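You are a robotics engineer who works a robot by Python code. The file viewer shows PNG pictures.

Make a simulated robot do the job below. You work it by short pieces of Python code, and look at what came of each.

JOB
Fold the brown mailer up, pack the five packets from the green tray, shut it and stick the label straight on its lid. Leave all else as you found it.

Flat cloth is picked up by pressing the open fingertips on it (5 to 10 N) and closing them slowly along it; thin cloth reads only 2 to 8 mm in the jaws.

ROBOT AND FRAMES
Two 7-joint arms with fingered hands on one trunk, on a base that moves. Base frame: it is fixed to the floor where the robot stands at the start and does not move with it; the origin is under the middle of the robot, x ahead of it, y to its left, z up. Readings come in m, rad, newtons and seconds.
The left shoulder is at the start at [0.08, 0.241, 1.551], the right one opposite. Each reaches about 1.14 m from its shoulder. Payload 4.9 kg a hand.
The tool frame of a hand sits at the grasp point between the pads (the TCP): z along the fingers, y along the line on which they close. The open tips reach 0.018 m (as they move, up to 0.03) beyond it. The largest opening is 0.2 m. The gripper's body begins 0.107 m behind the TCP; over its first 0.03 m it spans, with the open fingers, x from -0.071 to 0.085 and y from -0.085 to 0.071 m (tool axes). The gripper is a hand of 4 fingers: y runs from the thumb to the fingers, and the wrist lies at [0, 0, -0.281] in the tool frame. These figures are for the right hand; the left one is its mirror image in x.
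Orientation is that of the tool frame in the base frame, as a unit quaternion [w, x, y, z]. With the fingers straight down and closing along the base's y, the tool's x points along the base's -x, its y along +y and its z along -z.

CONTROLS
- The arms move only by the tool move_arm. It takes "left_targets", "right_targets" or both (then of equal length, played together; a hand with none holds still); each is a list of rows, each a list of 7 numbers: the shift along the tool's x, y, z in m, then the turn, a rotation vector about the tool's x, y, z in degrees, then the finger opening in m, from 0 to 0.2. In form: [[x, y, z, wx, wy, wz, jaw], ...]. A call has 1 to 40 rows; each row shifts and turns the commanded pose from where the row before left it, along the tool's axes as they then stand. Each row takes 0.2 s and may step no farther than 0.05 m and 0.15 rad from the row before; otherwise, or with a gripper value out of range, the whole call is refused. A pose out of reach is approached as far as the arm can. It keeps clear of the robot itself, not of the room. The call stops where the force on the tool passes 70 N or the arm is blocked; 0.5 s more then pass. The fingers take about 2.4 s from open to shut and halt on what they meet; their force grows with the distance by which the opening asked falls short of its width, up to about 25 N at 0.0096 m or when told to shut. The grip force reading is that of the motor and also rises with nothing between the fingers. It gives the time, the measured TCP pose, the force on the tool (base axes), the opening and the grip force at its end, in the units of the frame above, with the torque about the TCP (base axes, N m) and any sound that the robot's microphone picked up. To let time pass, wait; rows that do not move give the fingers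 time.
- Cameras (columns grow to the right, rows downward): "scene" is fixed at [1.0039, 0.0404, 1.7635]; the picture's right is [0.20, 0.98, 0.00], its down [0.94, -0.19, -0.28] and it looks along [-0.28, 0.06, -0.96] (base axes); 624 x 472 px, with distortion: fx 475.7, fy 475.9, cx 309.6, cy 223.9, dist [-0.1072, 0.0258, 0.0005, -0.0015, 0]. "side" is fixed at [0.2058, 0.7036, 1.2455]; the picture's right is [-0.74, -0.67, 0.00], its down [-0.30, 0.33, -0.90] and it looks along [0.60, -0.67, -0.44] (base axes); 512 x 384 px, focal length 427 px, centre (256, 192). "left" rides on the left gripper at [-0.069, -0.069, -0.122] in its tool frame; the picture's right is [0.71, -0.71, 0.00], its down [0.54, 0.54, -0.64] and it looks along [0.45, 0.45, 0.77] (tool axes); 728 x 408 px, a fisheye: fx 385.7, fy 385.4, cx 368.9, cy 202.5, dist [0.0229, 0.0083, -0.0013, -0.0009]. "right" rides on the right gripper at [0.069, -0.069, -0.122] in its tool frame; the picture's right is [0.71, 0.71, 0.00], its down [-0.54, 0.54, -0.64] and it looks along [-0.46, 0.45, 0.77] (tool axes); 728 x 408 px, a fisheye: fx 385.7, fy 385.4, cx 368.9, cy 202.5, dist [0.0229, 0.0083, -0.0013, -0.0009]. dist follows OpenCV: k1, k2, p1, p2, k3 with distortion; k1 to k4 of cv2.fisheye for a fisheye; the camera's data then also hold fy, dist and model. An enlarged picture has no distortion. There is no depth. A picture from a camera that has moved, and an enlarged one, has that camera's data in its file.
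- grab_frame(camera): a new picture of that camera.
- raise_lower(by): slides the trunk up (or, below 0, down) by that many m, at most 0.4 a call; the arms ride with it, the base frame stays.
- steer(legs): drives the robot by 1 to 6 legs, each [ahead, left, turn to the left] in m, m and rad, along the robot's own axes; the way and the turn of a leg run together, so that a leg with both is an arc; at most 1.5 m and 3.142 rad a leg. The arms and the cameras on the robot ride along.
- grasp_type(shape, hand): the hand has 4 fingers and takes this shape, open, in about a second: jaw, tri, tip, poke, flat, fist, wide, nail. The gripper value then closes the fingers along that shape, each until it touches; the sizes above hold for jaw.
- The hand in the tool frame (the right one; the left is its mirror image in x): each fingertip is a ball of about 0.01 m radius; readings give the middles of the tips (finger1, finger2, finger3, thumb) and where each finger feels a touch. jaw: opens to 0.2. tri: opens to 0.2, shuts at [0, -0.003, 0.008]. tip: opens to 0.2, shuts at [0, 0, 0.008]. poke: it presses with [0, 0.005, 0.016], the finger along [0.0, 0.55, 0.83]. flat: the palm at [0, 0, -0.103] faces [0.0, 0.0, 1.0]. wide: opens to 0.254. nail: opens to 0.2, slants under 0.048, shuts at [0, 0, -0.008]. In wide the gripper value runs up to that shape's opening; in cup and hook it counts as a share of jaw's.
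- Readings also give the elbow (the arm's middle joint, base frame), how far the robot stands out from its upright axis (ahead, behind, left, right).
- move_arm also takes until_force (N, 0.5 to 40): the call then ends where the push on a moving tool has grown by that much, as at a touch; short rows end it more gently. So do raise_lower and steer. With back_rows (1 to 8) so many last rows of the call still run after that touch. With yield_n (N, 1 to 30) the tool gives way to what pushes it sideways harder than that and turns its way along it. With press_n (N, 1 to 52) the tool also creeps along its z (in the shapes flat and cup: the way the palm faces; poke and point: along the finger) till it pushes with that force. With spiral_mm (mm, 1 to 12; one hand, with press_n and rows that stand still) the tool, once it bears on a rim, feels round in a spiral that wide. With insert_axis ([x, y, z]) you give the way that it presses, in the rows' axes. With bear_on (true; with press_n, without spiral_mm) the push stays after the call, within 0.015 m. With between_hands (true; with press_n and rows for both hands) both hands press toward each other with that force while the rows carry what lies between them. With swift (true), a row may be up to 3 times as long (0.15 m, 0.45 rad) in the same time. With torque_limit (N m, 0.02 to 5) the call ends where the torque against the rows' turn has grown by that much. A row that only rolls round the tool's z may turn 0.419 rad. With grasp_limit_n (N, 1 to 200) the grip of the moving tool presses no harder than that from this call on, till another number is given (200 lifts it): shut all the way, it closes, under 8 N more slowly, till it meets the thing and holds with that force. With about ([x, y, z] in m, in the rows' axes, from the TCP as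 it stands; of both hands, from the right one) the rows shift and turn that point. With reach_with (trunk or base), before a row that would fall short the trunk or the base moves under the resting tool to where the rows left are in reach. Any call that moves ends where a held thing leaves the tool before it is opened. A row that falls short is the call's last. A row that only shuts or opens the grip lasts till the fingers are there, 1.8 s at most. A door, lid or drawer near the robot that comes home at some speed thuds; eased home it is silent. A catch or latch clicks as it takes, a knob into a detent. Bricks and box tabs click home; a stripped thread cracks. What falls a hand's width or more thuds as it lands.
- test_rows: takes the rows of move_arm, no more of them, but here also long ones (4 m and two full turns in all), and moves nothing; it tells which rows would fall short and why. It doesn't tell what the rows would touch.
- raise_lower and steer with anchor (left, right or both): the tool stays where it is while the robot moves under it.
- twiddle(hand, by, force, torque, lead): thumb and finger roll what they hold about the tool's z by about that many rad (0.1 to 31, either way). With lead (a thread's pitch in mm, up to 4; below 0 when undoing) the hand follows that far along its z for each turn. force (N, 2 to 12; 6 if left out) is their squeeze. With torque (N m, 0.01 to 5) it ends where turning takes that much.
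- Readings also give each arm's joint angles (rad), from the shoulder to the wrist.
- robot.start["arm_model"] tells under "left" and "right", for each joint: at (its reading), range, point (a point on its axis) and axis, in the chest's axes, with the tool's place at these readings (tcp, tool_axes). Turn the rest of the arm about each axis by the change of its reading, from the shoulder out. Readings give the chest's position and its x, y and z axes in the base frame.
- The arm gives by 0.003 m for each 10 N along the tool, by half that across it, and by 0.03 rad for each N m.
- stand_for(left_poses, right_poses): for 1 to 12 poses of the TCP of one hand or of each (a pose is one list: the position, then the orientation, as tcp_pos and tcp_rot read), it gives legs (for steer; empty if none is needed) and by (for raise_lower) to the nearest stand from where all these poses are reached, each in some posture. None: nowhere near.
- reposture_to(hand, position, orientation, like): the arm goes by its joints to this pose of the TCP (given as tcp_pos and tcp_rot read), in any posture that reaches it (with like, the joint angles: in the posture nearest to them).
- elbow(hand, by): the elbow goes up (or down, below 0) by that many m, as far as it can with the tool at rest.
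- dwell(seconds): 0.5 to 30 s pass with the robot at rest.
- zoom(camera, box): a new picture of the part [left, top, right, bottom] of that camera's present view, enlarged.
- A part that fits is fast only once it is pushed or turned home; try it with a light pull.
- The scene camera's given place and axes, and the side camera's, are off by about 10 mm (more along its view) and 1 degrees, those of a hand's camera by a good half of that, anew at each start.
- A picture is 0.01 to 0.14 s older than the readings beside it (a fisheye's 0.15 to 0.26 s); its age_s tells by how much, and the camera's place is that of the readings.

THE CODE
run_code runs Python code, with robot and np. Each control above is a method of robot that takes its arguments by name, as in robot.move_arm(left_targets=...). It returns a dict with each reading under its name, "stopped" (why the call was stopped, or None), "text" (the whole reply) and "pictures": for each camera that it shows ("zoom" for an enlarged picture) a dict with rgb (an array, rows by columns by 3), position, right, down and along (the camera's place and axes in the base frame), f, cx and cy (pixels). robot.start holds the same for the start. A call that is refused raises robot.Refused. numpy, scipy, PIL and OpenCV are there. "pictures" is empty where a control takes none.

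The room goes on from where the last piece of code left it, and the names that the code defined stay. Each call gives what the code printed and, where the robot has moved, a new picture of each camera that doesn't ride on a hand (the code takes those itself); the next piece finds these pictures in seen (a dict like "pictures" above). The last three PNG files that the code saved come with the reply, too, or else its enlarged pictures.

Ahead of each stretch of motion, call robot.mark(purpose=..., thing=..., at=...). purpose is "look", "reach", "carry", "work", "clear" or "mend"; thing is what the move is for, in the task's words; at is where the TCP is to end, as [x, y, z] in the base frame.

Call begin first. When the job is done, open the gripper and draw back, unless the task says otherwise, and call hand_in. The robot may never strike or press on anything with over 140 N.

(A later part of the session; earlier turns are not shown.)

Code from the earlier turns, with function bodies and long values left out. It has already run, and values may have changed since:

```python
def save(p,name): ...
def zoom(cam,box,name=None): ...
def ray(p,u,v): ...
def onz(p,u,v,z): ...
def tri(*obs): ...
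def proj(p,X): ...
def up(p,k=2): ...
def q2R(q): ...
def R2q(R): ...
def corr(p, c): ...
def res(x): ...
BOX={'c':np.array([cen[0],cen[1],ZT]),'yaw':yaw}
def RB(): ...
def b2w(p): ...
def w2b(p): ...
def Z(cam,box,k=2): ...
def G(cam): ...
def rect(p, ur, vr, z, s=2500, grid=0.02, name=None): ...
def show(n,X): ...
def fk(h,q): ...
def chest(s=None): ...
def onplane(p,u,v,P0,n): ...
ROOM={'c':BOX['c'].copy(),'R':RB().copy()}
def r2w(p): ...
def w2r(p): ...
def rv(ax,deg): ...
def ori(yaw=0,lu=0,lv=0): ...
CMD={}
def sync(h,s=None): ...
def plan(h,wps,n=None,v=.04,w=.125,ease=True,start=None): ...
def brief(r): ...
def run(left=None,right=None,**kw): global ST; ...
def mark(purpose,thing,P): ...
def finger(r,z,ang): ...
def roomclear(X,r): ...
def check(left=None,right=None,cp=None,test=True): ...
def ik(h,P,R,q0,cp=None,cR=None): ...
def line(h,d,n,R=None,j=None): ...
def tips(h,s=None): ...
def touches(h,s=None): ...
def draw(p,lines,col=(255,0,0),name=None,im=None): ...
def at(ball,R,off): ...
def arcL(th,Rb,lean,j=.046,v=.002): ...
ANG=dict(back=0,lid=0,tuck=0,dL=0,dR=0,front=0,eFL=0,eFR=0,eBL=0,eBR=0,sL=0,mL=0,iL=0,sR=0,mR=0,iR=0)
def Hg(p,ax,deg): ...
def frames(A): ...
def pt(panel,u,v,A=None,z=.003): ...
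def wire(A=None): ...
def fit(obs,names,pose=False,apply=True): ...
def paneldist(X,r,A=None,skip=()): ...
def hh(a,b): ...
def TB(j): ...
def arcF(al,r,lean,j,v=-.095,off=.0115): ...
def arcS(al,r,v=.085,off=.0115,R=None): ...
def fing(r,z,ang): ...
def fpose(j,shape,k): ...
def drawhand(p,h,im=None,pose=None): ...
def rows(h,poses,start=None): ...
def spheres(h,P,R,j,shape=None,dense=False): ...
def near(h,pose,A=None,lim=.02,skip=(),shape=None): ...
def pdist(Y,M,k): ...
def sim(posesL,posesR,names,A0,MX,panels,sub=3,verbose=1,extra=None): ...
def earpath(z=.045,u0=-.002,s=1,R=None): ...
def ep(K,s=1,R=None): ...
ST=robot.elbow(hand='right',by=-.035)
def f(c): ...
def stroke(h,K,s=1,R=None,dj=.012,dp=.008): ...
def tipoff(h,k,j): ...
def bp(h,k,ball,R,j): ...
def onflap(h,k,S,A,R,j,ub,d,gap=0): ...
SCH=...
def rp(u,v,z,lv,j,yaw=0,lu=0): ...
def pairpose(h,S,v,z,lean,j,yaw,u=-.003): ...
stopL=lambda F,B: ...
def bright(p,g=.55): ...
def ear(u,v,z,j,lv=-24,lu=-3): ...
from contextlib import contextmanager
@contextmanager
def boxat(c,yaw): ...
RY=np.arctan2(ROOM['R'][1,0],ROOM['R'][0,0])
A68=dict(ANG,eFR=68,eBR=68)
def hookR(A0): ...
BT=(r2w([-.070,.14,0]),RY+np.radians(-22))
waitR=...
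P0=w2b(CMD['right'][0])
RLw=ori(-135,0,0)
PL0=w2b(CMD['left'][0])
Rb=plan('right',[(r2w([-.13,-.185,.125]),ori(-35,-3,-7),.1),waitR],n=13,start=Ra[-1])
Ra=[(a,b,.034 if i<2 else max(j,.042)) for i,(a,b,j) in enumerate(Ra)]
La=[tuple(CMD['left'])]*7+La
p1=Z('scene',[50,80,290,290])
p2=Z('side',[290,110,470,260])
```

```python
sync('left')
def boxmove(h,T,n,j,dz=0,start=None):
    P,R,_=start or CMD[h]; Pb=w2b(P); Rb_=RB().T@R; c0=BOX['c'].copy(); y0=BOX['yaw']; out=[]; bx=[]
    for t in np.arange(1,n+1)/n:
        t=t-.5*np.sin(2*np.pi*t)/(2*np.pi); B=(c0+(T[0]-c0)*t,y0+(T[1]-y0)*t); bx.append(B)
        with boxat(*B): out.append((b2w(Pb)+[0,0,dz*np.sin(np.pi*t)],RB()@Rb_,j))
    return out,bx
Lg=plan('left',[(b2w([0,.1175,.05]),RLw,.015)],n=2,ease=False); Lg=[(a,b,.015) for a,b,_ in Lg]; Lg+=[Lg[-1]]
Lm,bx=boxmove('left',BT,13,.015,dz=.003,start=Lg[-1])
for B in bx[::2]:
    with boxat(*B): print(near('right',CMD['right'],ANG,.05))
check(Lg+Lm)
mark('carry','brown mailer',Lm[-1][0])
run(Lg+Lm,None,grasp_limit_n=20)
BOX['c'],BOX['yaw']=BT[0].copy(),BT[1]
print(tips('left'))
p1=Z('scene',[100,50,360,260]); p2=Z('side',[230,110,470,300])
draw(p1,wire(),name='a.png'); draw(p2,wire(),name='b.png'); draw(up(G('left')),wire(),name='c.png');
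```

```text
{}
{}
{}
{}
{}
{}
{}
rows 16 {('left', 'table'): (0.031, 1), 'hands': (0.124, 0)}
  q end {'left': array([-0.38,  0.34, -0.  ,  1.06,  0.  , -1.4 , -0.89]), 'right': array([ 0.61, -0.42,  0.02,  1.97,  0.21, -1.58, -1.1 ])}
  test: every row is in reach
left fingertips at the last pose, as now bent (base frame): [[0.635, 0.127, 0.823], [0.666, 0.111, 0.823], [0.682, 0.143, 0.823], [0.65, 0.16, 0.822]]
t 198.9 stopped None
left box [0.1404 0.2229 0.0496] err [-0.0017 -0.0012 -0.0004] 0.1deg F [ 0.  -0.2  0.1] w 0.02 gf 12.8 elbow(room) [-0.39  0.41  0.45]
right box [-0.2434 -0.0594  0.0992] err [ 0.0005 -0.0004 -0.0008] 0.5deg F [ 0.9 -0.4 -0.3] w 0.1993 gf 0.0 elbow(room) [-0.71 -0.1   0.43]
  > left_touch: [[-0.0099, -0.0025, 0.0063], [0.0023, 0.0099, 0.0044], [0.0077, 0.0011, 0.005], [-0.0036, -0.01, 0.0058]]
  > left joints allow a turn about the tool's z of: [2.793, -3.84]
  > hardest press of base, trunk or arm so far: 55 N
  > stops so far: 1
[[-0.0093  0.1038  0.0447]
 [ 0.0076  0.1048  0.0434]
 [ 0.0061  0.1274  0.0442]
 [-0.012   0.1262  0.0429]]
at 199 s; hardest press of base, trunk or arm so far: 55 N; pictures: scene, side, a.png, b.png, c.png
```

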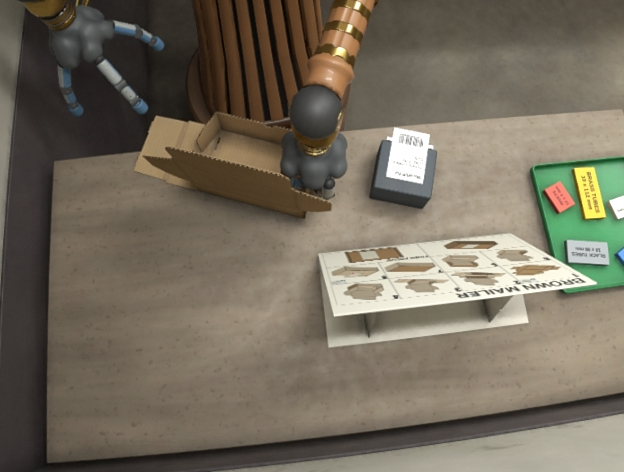

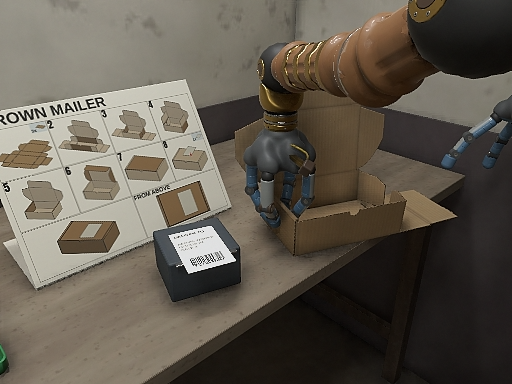

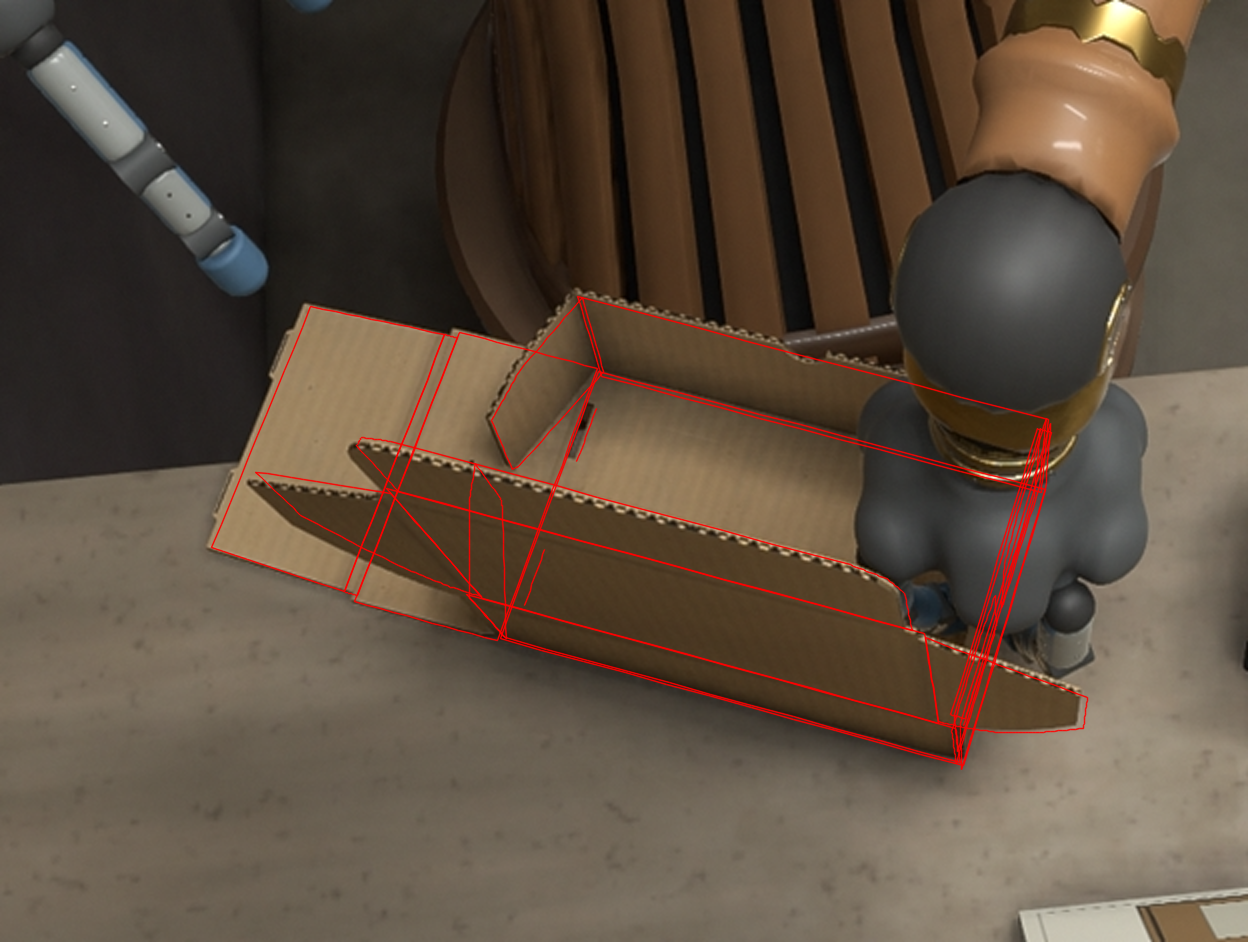

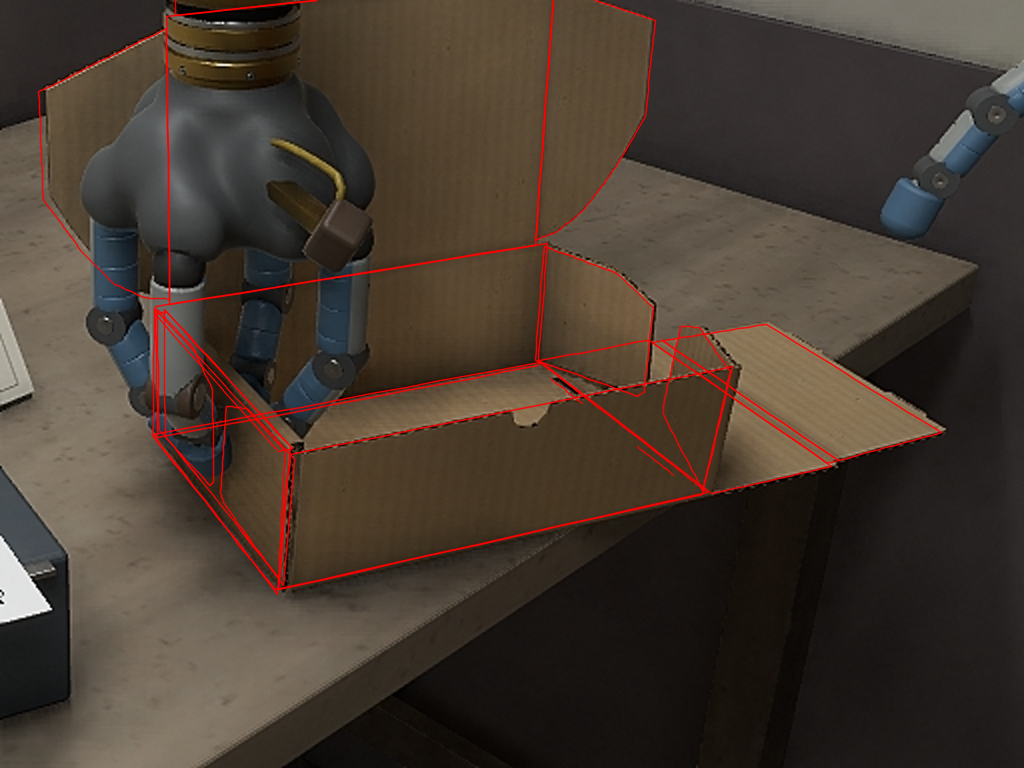

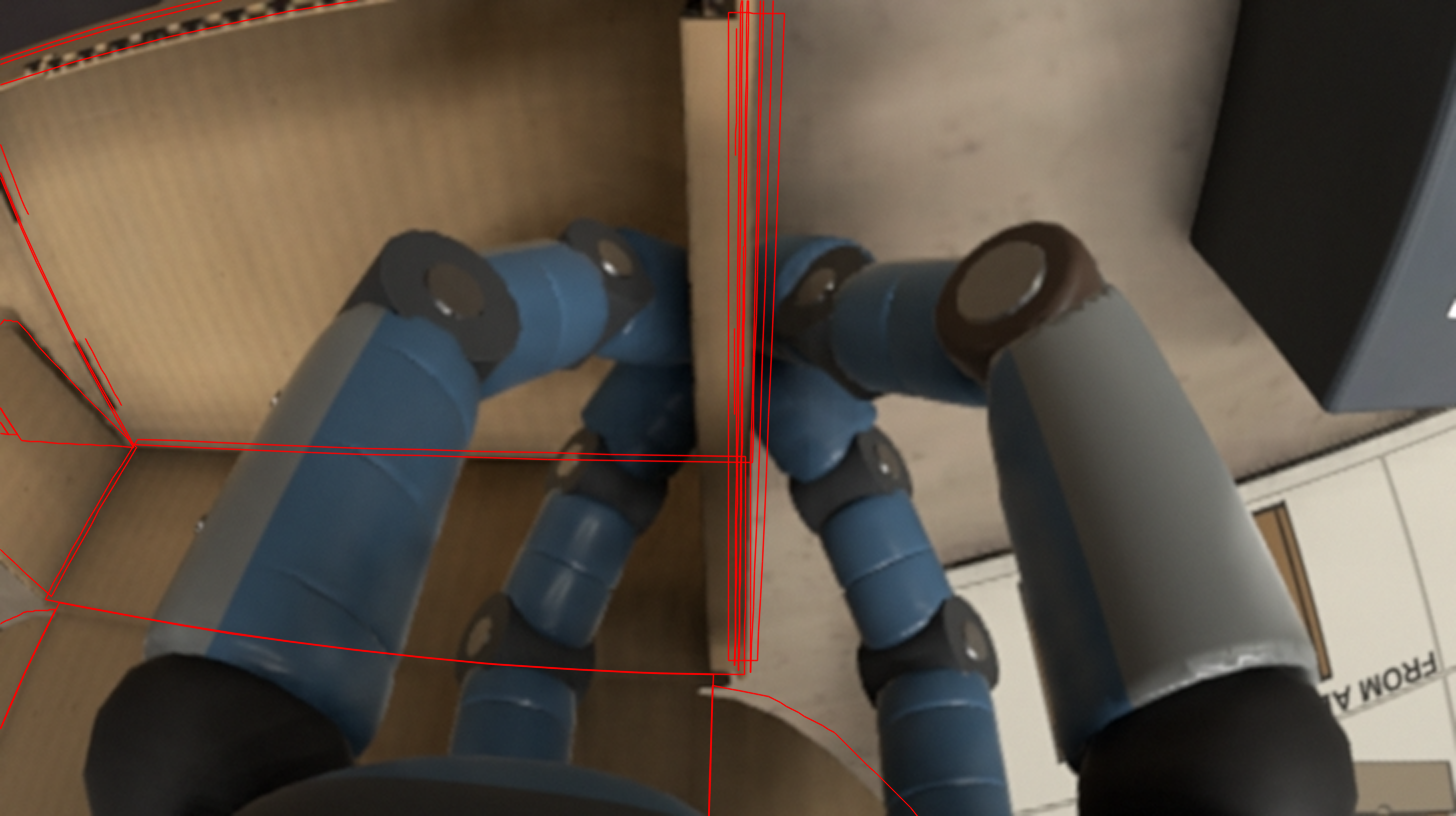

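```python
BOX['c']=b2w([-.001,-.002,0]); ANG.update(back=85,front=86,eFR=70,eBR=70)
RLw=ori(-135,0,0)
def lp(v,z,lean,j=.07,u=-.002): return pairpose('left','R',-v,z,-lean,j,-135,u=u)
W_=[(b2w([0,.117,.056]),RLw,.06),(b2w([-.002,.115,.10]),RLw,.07),(b2w([-.003,.06,.122]),RLw,.07),lp(-.07,.105,6),lp(-.097,.075,10),lp(-.096,.04,12)]
Lt=plan('left',W_,n=17); Lt=[(a,b,.07) for a,b,_ in Lt]
Lp=plan('left',[lp(-.086,.024,12),lp(-.073,.0165,12)],n=4,start=Lt[-1],ease=False)
Lv=plan('left',[lp(-.073,.010,13),lp(-.072,.0085,20),lp(-.07,.0085,28)],n=5,start=Lp[-1],ease=False)
for i,p_ in enumerate(Lt): 
    n_=near('left',p_,ANG,.01)
    if n_: print(i,n_)
o,_=sim(Lt[-1:]+Lp+Lv,[tuple(CMD['right'])],['eFR','eBR'],ANG,dict(eFR=138,eBR=138),['eFR','eBR'],verbose=1)
for th in(40,50,60,70,80): print(th,near('left',Lv[-1],dict(o[-1],sR=th,mR=4,iR=3),.006,skip=('eFR','eBR','base')))
HR=hookR(ANG); RHr=ori(-45,0,-15)
print([hh(Lv[-1],p_) for p_ in HR])
Rt=plan('right',[bp('right',1,[-.03,-.299,.03],RHr,.254),bp('right',1,[-.029,-.296,-.004],RHr,.254)],n=12); Rt=[(a,b,.254) for a,b,_ in Rt]
print([near('right',p_,ANG,.02) for p_ in Rt])
check(Lt+Lp+Lv,Rt)
```

```text
15 {'eBR': (0.009, 'f2tip')}
16 {'eBR': (0.008, 'f2tip')}
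0 {'eFR': 71, 'eBR': 71} []
1 {'eFR': 71, 'eBR': 71} []
2 {'eFR': 71, 'eBR': 71} []
3 {'eFR': 74, 'eBR': 76} ['eFR:Lf1tip', 'eBR:Lf2tip']
4 {'eFR': 84, 'eBR': 85} ['eFR:Lf1dip', 'eBR:Lf2dip']
5 {'eFR': 87, 'eBR': 87} ['eFR:Lf1dip', 'eBR:Lf2dip']
6 {'eFR': 91, 'eBR': 91} ['eFR:Lf1dip', 'eBR:Lf2dip']
7 {'eFR': 96, 'eBR': 95} ['eFR:Lf1dip', 'eBR:Lf2dip']
8 {'eFR': 101, 'eBR': 100} ['eFR:Lf1dip', 'eBR:Lf2dip']
9 {'eFR': 107, 'eBR': 105} ['eFR:Lf1m2', 'eBR:Lf2m2']
40 {}
50 {}
60 {'sR': (0.001, 'f1tip')}
70 {'sR': (-0.005, 'f1tip')}
80 {'sR': (-0.011, 'f1tip'), 'mR': (0.003, 'f1m2'), 'iR': (0.001, 'f1pip')}
[0.133, 0.117, 0.099, 0.082, 0.063, 0.033, 0.008, -0.013]
[{}, {}, {}, {}, {}, {}, {}, {}, {}, {'iR': (0.013, 'f2tip')}, {'iR': (0.009, 'f2tip')}, {'iR': (0.008, 'f2tip')}]
rows 26 {('left', 'table'): (-0.003, 23), 'hands': (0.127, 16)}
  q end {'left': array([-0.54,  0.38,  0.03,  0.87,  0.5 , -1.27, -0.92]), 'right': array([ 0.85, -0.37,  0.  ,  1.58,  0.25, -1.32, -1.23])}
  test: every row is in reach
left fingertips at the last pose, as now bent (base frame): [[0.543, -0.06, 0.811], [0.558, -0.068, 0.811], [0.566, -0.05, 0.8], [0.55, -0.043, 0.799]]
right fingertips at the last pose, as now bent (base frame): [[0.279, -0.149, 0.755], [0.416, -0.221, 0.755], [0.347, -0.354, 0.714], [0.209, -0.282, 0.715]]
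at 199 s; hardest press of base, trunk or arm so far: 55 N; pictures: scene, side
```

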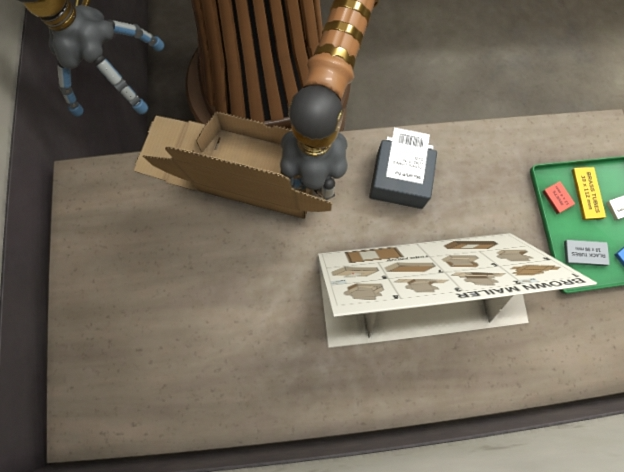

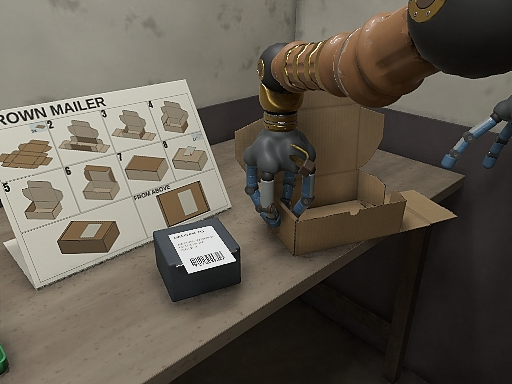

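```python
P_0,R_0,_=CMD['left']
Lt=[(P_0,R_0,.07)]*3+Lt
mark('reach','right ears and right side flap of the mailer',Lt[-1][0])
Rt=plan('right',[bp('right',1,[-.03,-.30,.03],RHr,.254),bp('right',1,[-.029,-.297,-.004],RHr,.254)],n=18); Rt=[(a,b,.254) for a,b,_ in Rt]
run(Lt,Rt)
print(tips('left'),tips('right'))
p1=Z('scene',[70,30,330,240]); p2=Z('side',[260,110,500,300])
draw(p1,wire(),name='a.png'); draw(p2,wire(),name='b.png'); draw(up(G('left')),wire(),name='c.png');
```

```text
t 203.4 stopped None
left box [-0.0026 -0.1271  0.0531] err [-0.0013 -0.0012 -0.0013] 0.1deg F [-0.9 -0.9 -0.2] w 0.07 gf 0.1 elbow(room) [-0.39  0.35  0.45]
right box [-0.1268 -0.3871 -0.037 ] err [-0.0003  0.0014  0.0008] 0.3deg F [-0.2  0.4  0.7] w 0.2537 gf 0.1 elbow(room) [-0.7  -0.09  0.43]
  > left joints allow a turn about the tool's z of: [2.793, -3.665]
  > right joints allow a turn about the tool's z of: [0.524, -4.363]
  > hardest press of base, trunk or arm so far: 55 N
  > stops so far: 1
[[-0.0342 -0.16    0.0518]
 [ 0.0292 -0.1595  0.0515]
 [ 0.0291 -0.0973  0.0387]
 [-0.0346 -0.0978  0.0393]] [[-0.2246 -0.2958 -0.0037]
 [-0.0295 -0.2953 -0.0033]
 [-0.0287 -0.4836 -0.0535]
 [-0.2237 -0.4848 -0.05  ]]
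at 203 s; hardest press of base, trunk or arm so far: 55 N; pictures: scene, side, a.png, b.png, c.png
```

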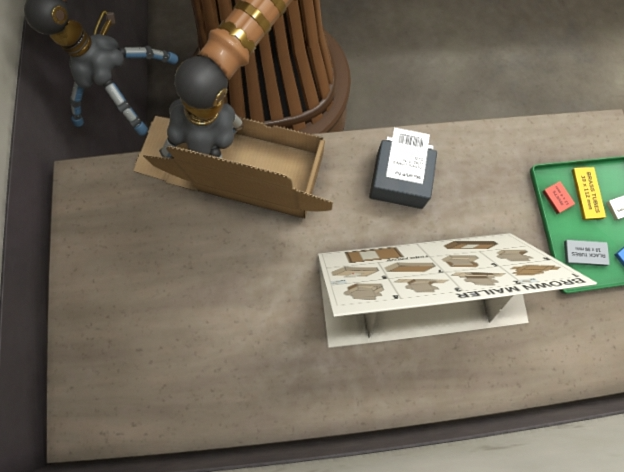

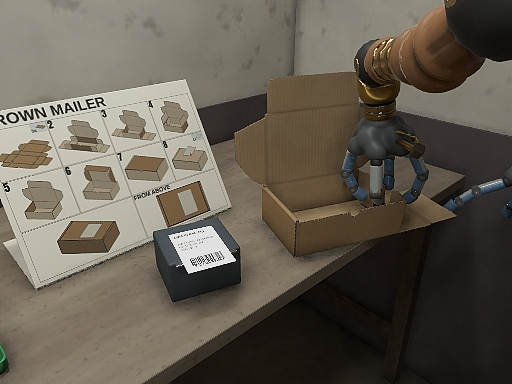

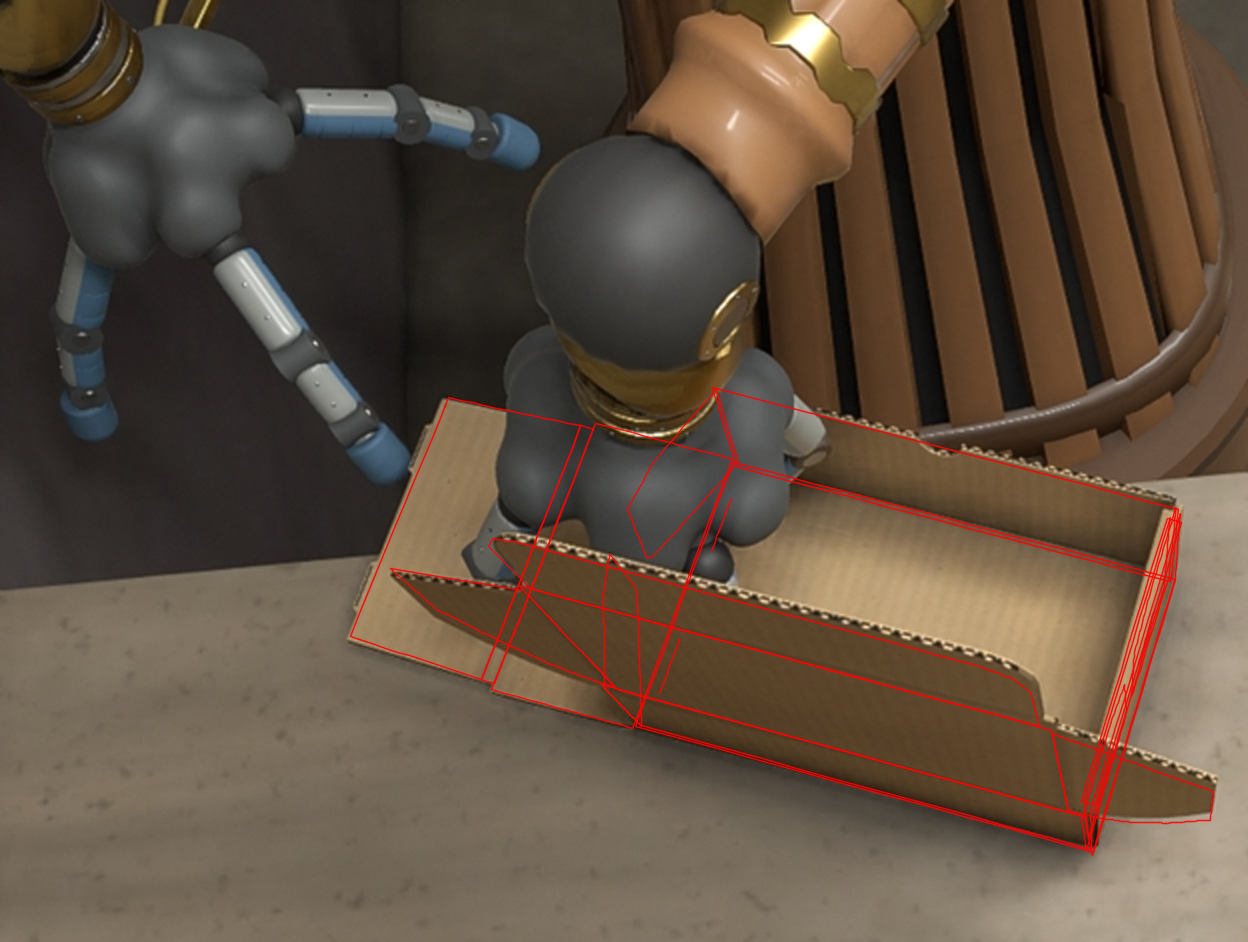

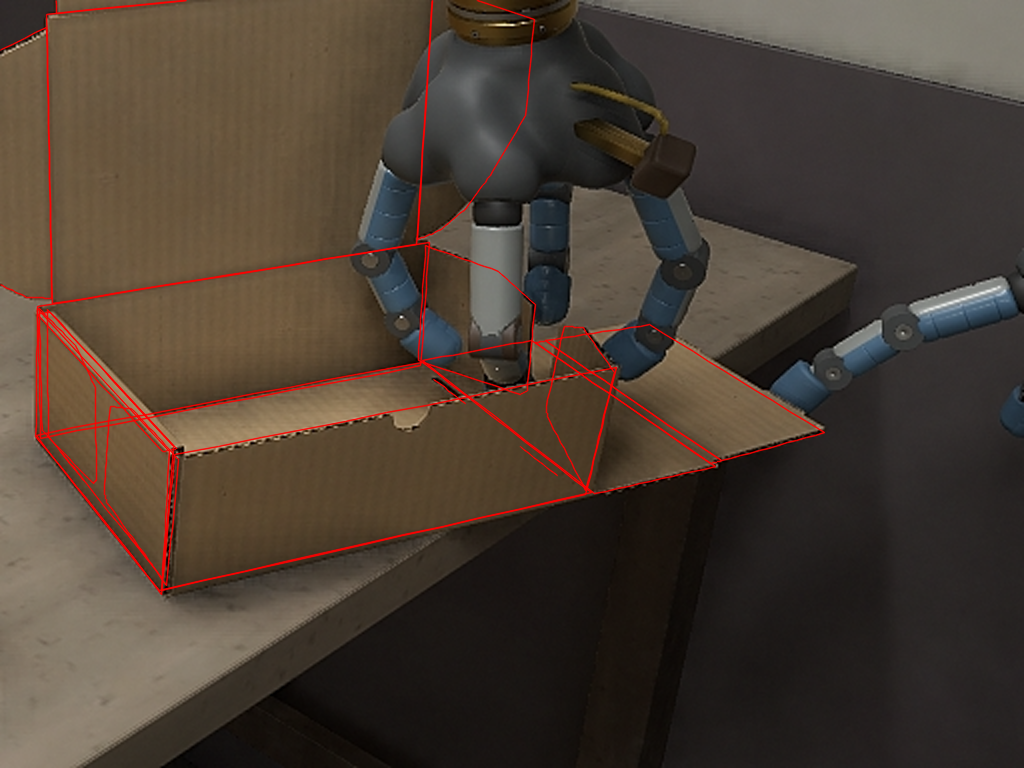

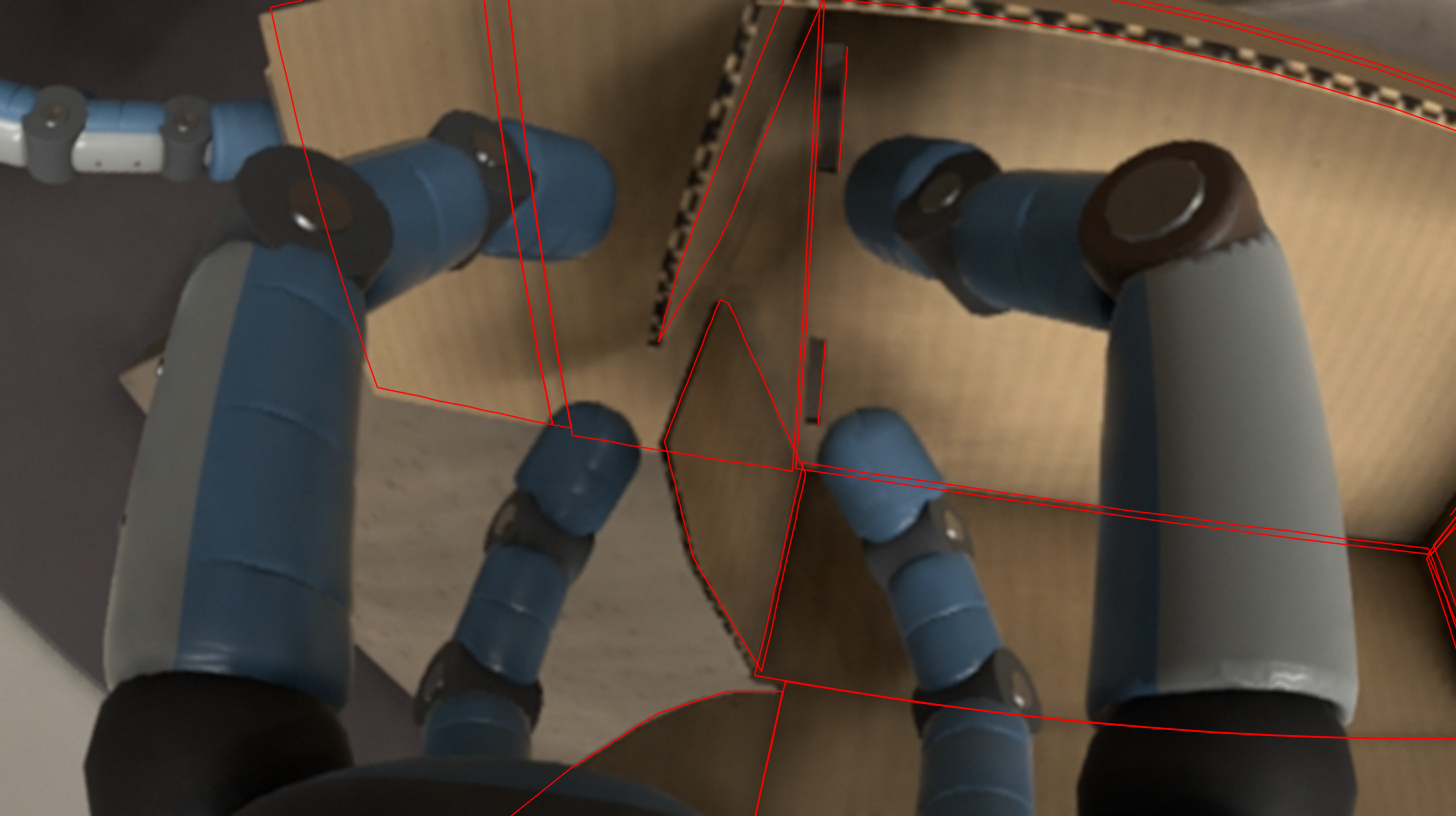

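```python
mark('work','right ears of the mailer',Lv[-1][0])
run(Lp+Lv)
print(tips('left'))
ANG.update(eFR=105,eBR=104)
p1=Z('scene',[70,30,330,240]); p2=Z('side',[260,110,500,300])
draw(p1,wire(),name='a.png'); draw(p2,wire(),name='b.png'); draw(up(G('left')),wire(),name='c.png');
```

```text
t 205.7 stopped None
left box [-0.0023 -0.0959  0.0349] err [-0.0009 -0.0013  0.0044] 0.8deg F [-3.8 -1.1 17.4] w 0.0675 gf 0.1 elbow(room) [-0.39  0.37  0.45]
right box [-0.127  -0.3873 -0.0368] err [-0.0006  0.0014  0.001 ] 0.2deg F [ 0.2  1.  -0.9] w 0.2537 gf 0.2 elbow(room) [-0.69 -0.09  0.43]
  > left_touch: [[-0.0604, -0.0071, -0.0229], [0.0065, 0.0617, -0.0251], [0.0415, -0.0045, 0.0186], [0.0061, -0.0441, 0.0192]]
  > left joints allow a turn about the tool's z of: [2.269, -3.84]
  > hardest press of base, trunk or arm so far: 55 N
  > stops so far: 1
[[-0.0337 -0.128   0.0425]
 [ 0.0296 -0.1275  0.0416]
 [ 0.0285 -0.0733  0.0133]
 [-0.0323 -0.0729  0.015 ]]
at 206 s; hardest press of base, trunk or arm so far: 55 N; pictures: scene, side, a.png, b.png, c.png
```

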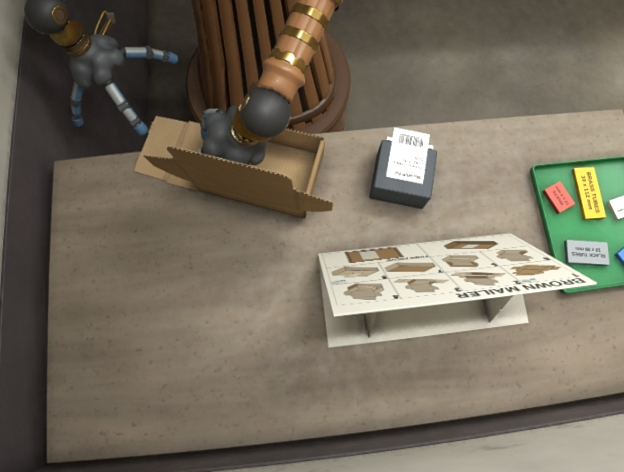

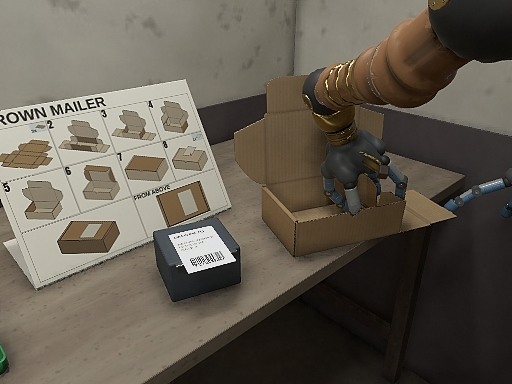

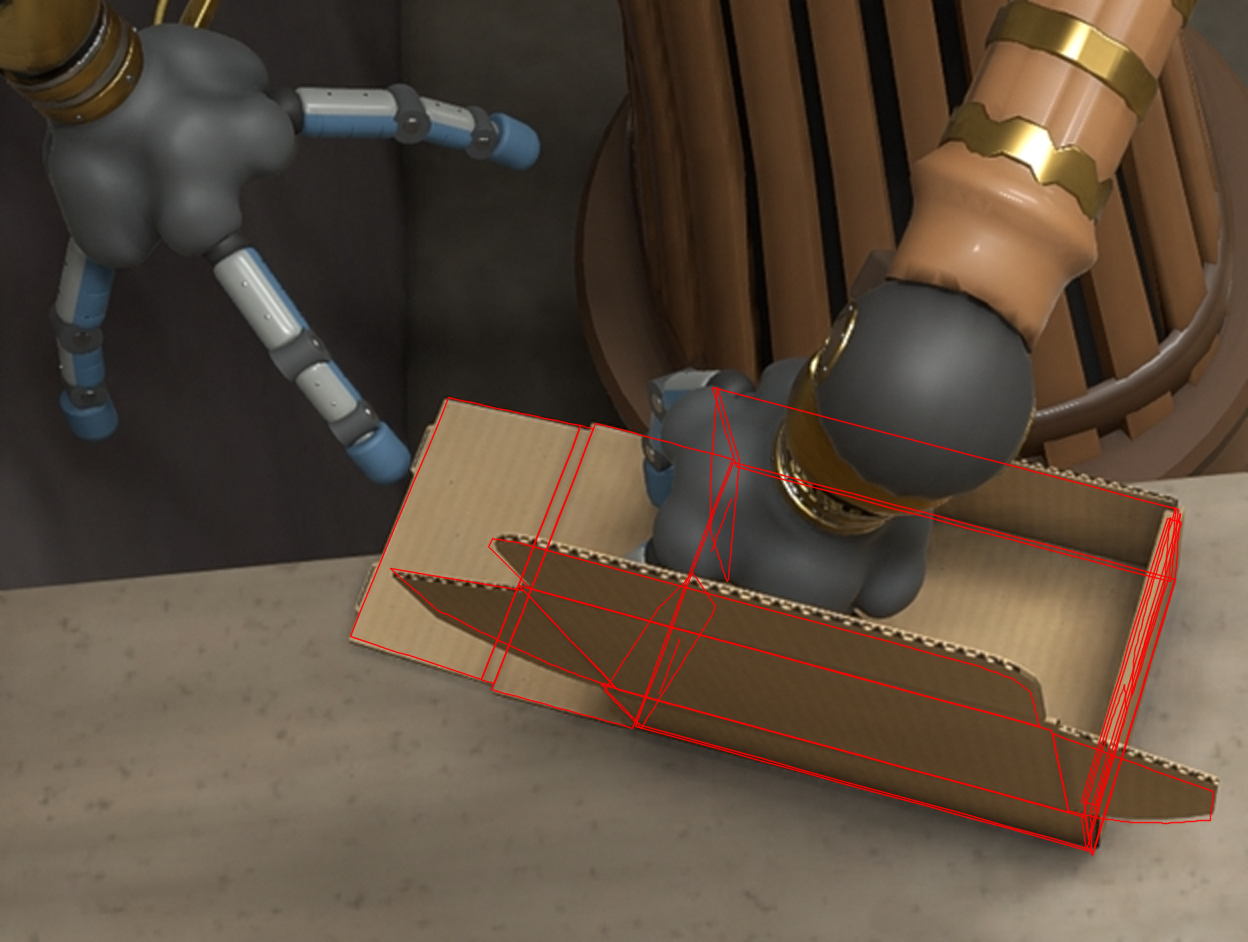

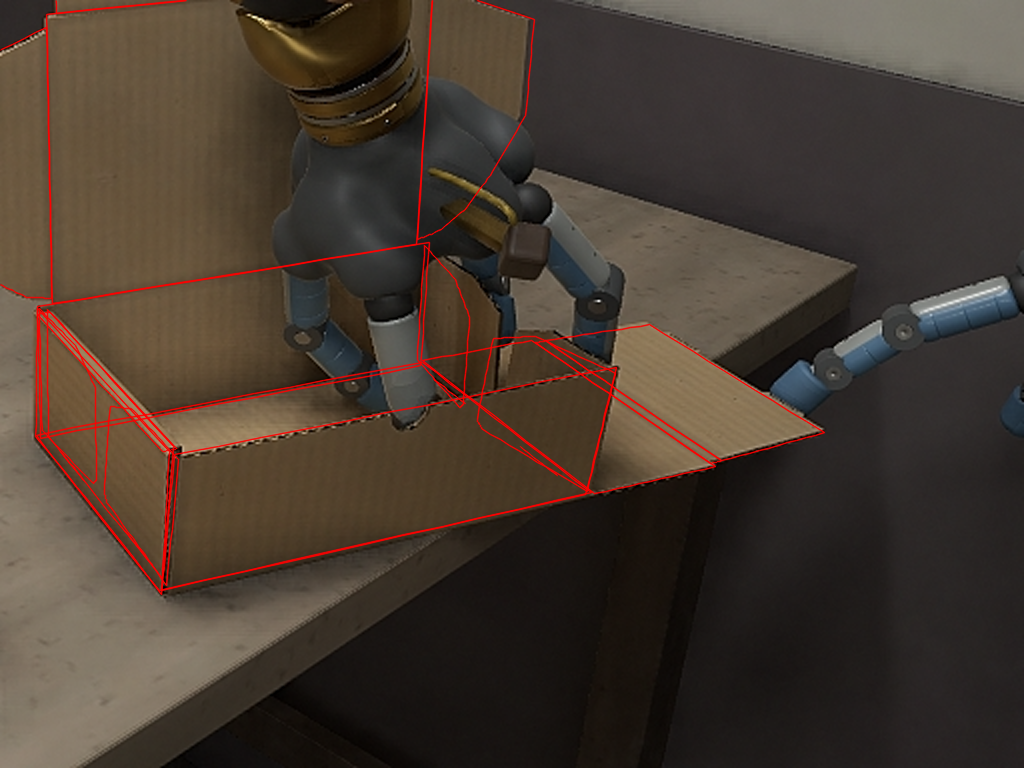

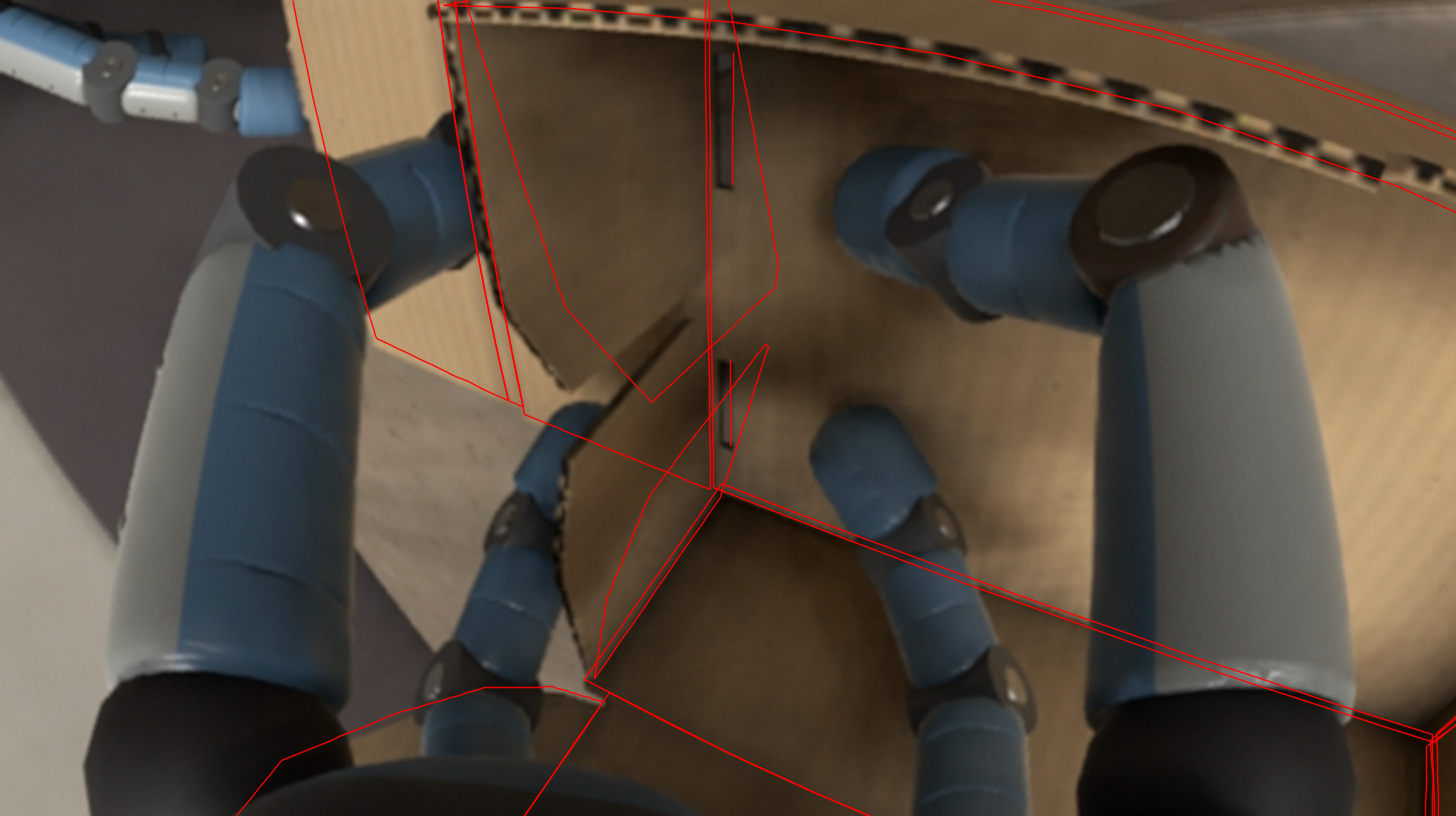

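```python
ANG.update(eFR=90,eBR=88)
HR=hookR(ANG)
Ra=plan('right',[bp('right',1,[-.028,-.283,-.022],RHr,.254),HR[0]],n=4,ease=False)
Rb=plan('right',HR[1:4],n=9,start=HR[0],ease=False)
check(None,Ra+Rb,test=False)
mark('work','right side wall of the mailer',Rb[-1][0])
run(None,Ra+Rb)
ANG.update(sR=40,mR=4,iR=3)
p1=Z('scene',[70,30,330,240]); p2=Z('side',[260,110,500,300])
draw(p1,wire(),name='a.png'); draw(p2,wire(),name='b.png'); draw(up(G('left')),wire(),name='c.png');
def hp(th,e,ln,j,ub,d,gap=0): return onflap('right',1,'R',dict(ANG,sR=th,mR=e,iR=e*.8),ori(-45,0,-ln),j,ub,d,gap)[0]
WRl=[hp(55,4,10,.21,.025,.121),hp(68,5,10,.165,.038,.124),hp(80,6,11,.12,.043,.128)]
for ln,th,p_ in zip((33,41,47),(55,68,80),WRl):
    q_=lp(-.07+.011*np.radians(ln-28),.009,ln); print(ln,th,hh(q_,p_),near('left',q_,dict(ANG,sR=th,mR=5,iR=4),.012,skip=('base',)))
```

```text
rows 13 {('left', 'table'): (-0.003, 0), 'hands': (0.082, 12)}
  q end {'left': array([-0.52,  0.39, -0.  ,  0.85,  0.52, -1.26, -0.92]), 'right': array([ 0.53, -0.38, -0.03,  1.82,  0.18, -1.45, -0.83])}
t 208.8 stopped None
left box [ 0.0003 -0.0954  0.0372] err [ 0.0016 -0.0021  0.0067] 0.8deg F [-2.8 -3.5 19.2] w 0.0705 gf 0.1 elbow(room) [-0.38  0.37  0.45]
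right box [-0.0848 -0.3141  0.0494] err [ 0.0007 -0.0006  0.0009] 0.5deg F [-0.8 -0.5 -1. ] w 0.239 gf 0.2 elbow(room) [-0.68 -0.09  0.43]
  > left_touch: [-, -, [0.0435, -0.006, 0.0195], [0.0063, -0.0461, 0.0192]]
  > right_touch: [-, [0.0071, 0.1277, -0.0432], -, -]
  > right joints allow a turn about the tool's z of: [0.698, -3.84]
  > hardest press of base, trunk or arm so far: 55 N
  > stops so far: 1
33 55 0.069 {'back': (0.011, 'f3pip'), 'front': (0.006, 'thpip'), 'eBR': (-0.012, 'f2d2'), 'eFR': (-0.011, 'f1d1'), 'sR': (0.011, 'f2tip')}
41 68 0.056 {'back': (0.01, 'f3pip'), 'front': (0.006, 'thpip'), 'eBR': (-0.008, 'f2tip'), 'eFR': (-0.01, 'f1tip'), 'sR': (0.011, 'f1tip')}
47 80 0.04 {'back': (0.01, 'f3pip'), 'front': (0.005, 'thpip'), 'eBR': (-0.002, 'f2tip'), 'eFR': (-0.004, 'f1tip'), 'sR': (0.008, 'f1tip')}
at 209 s; hardest press of base, trunk or arm so far: 55 N; pictures: scene, side, a.png, b.png, c.png
```

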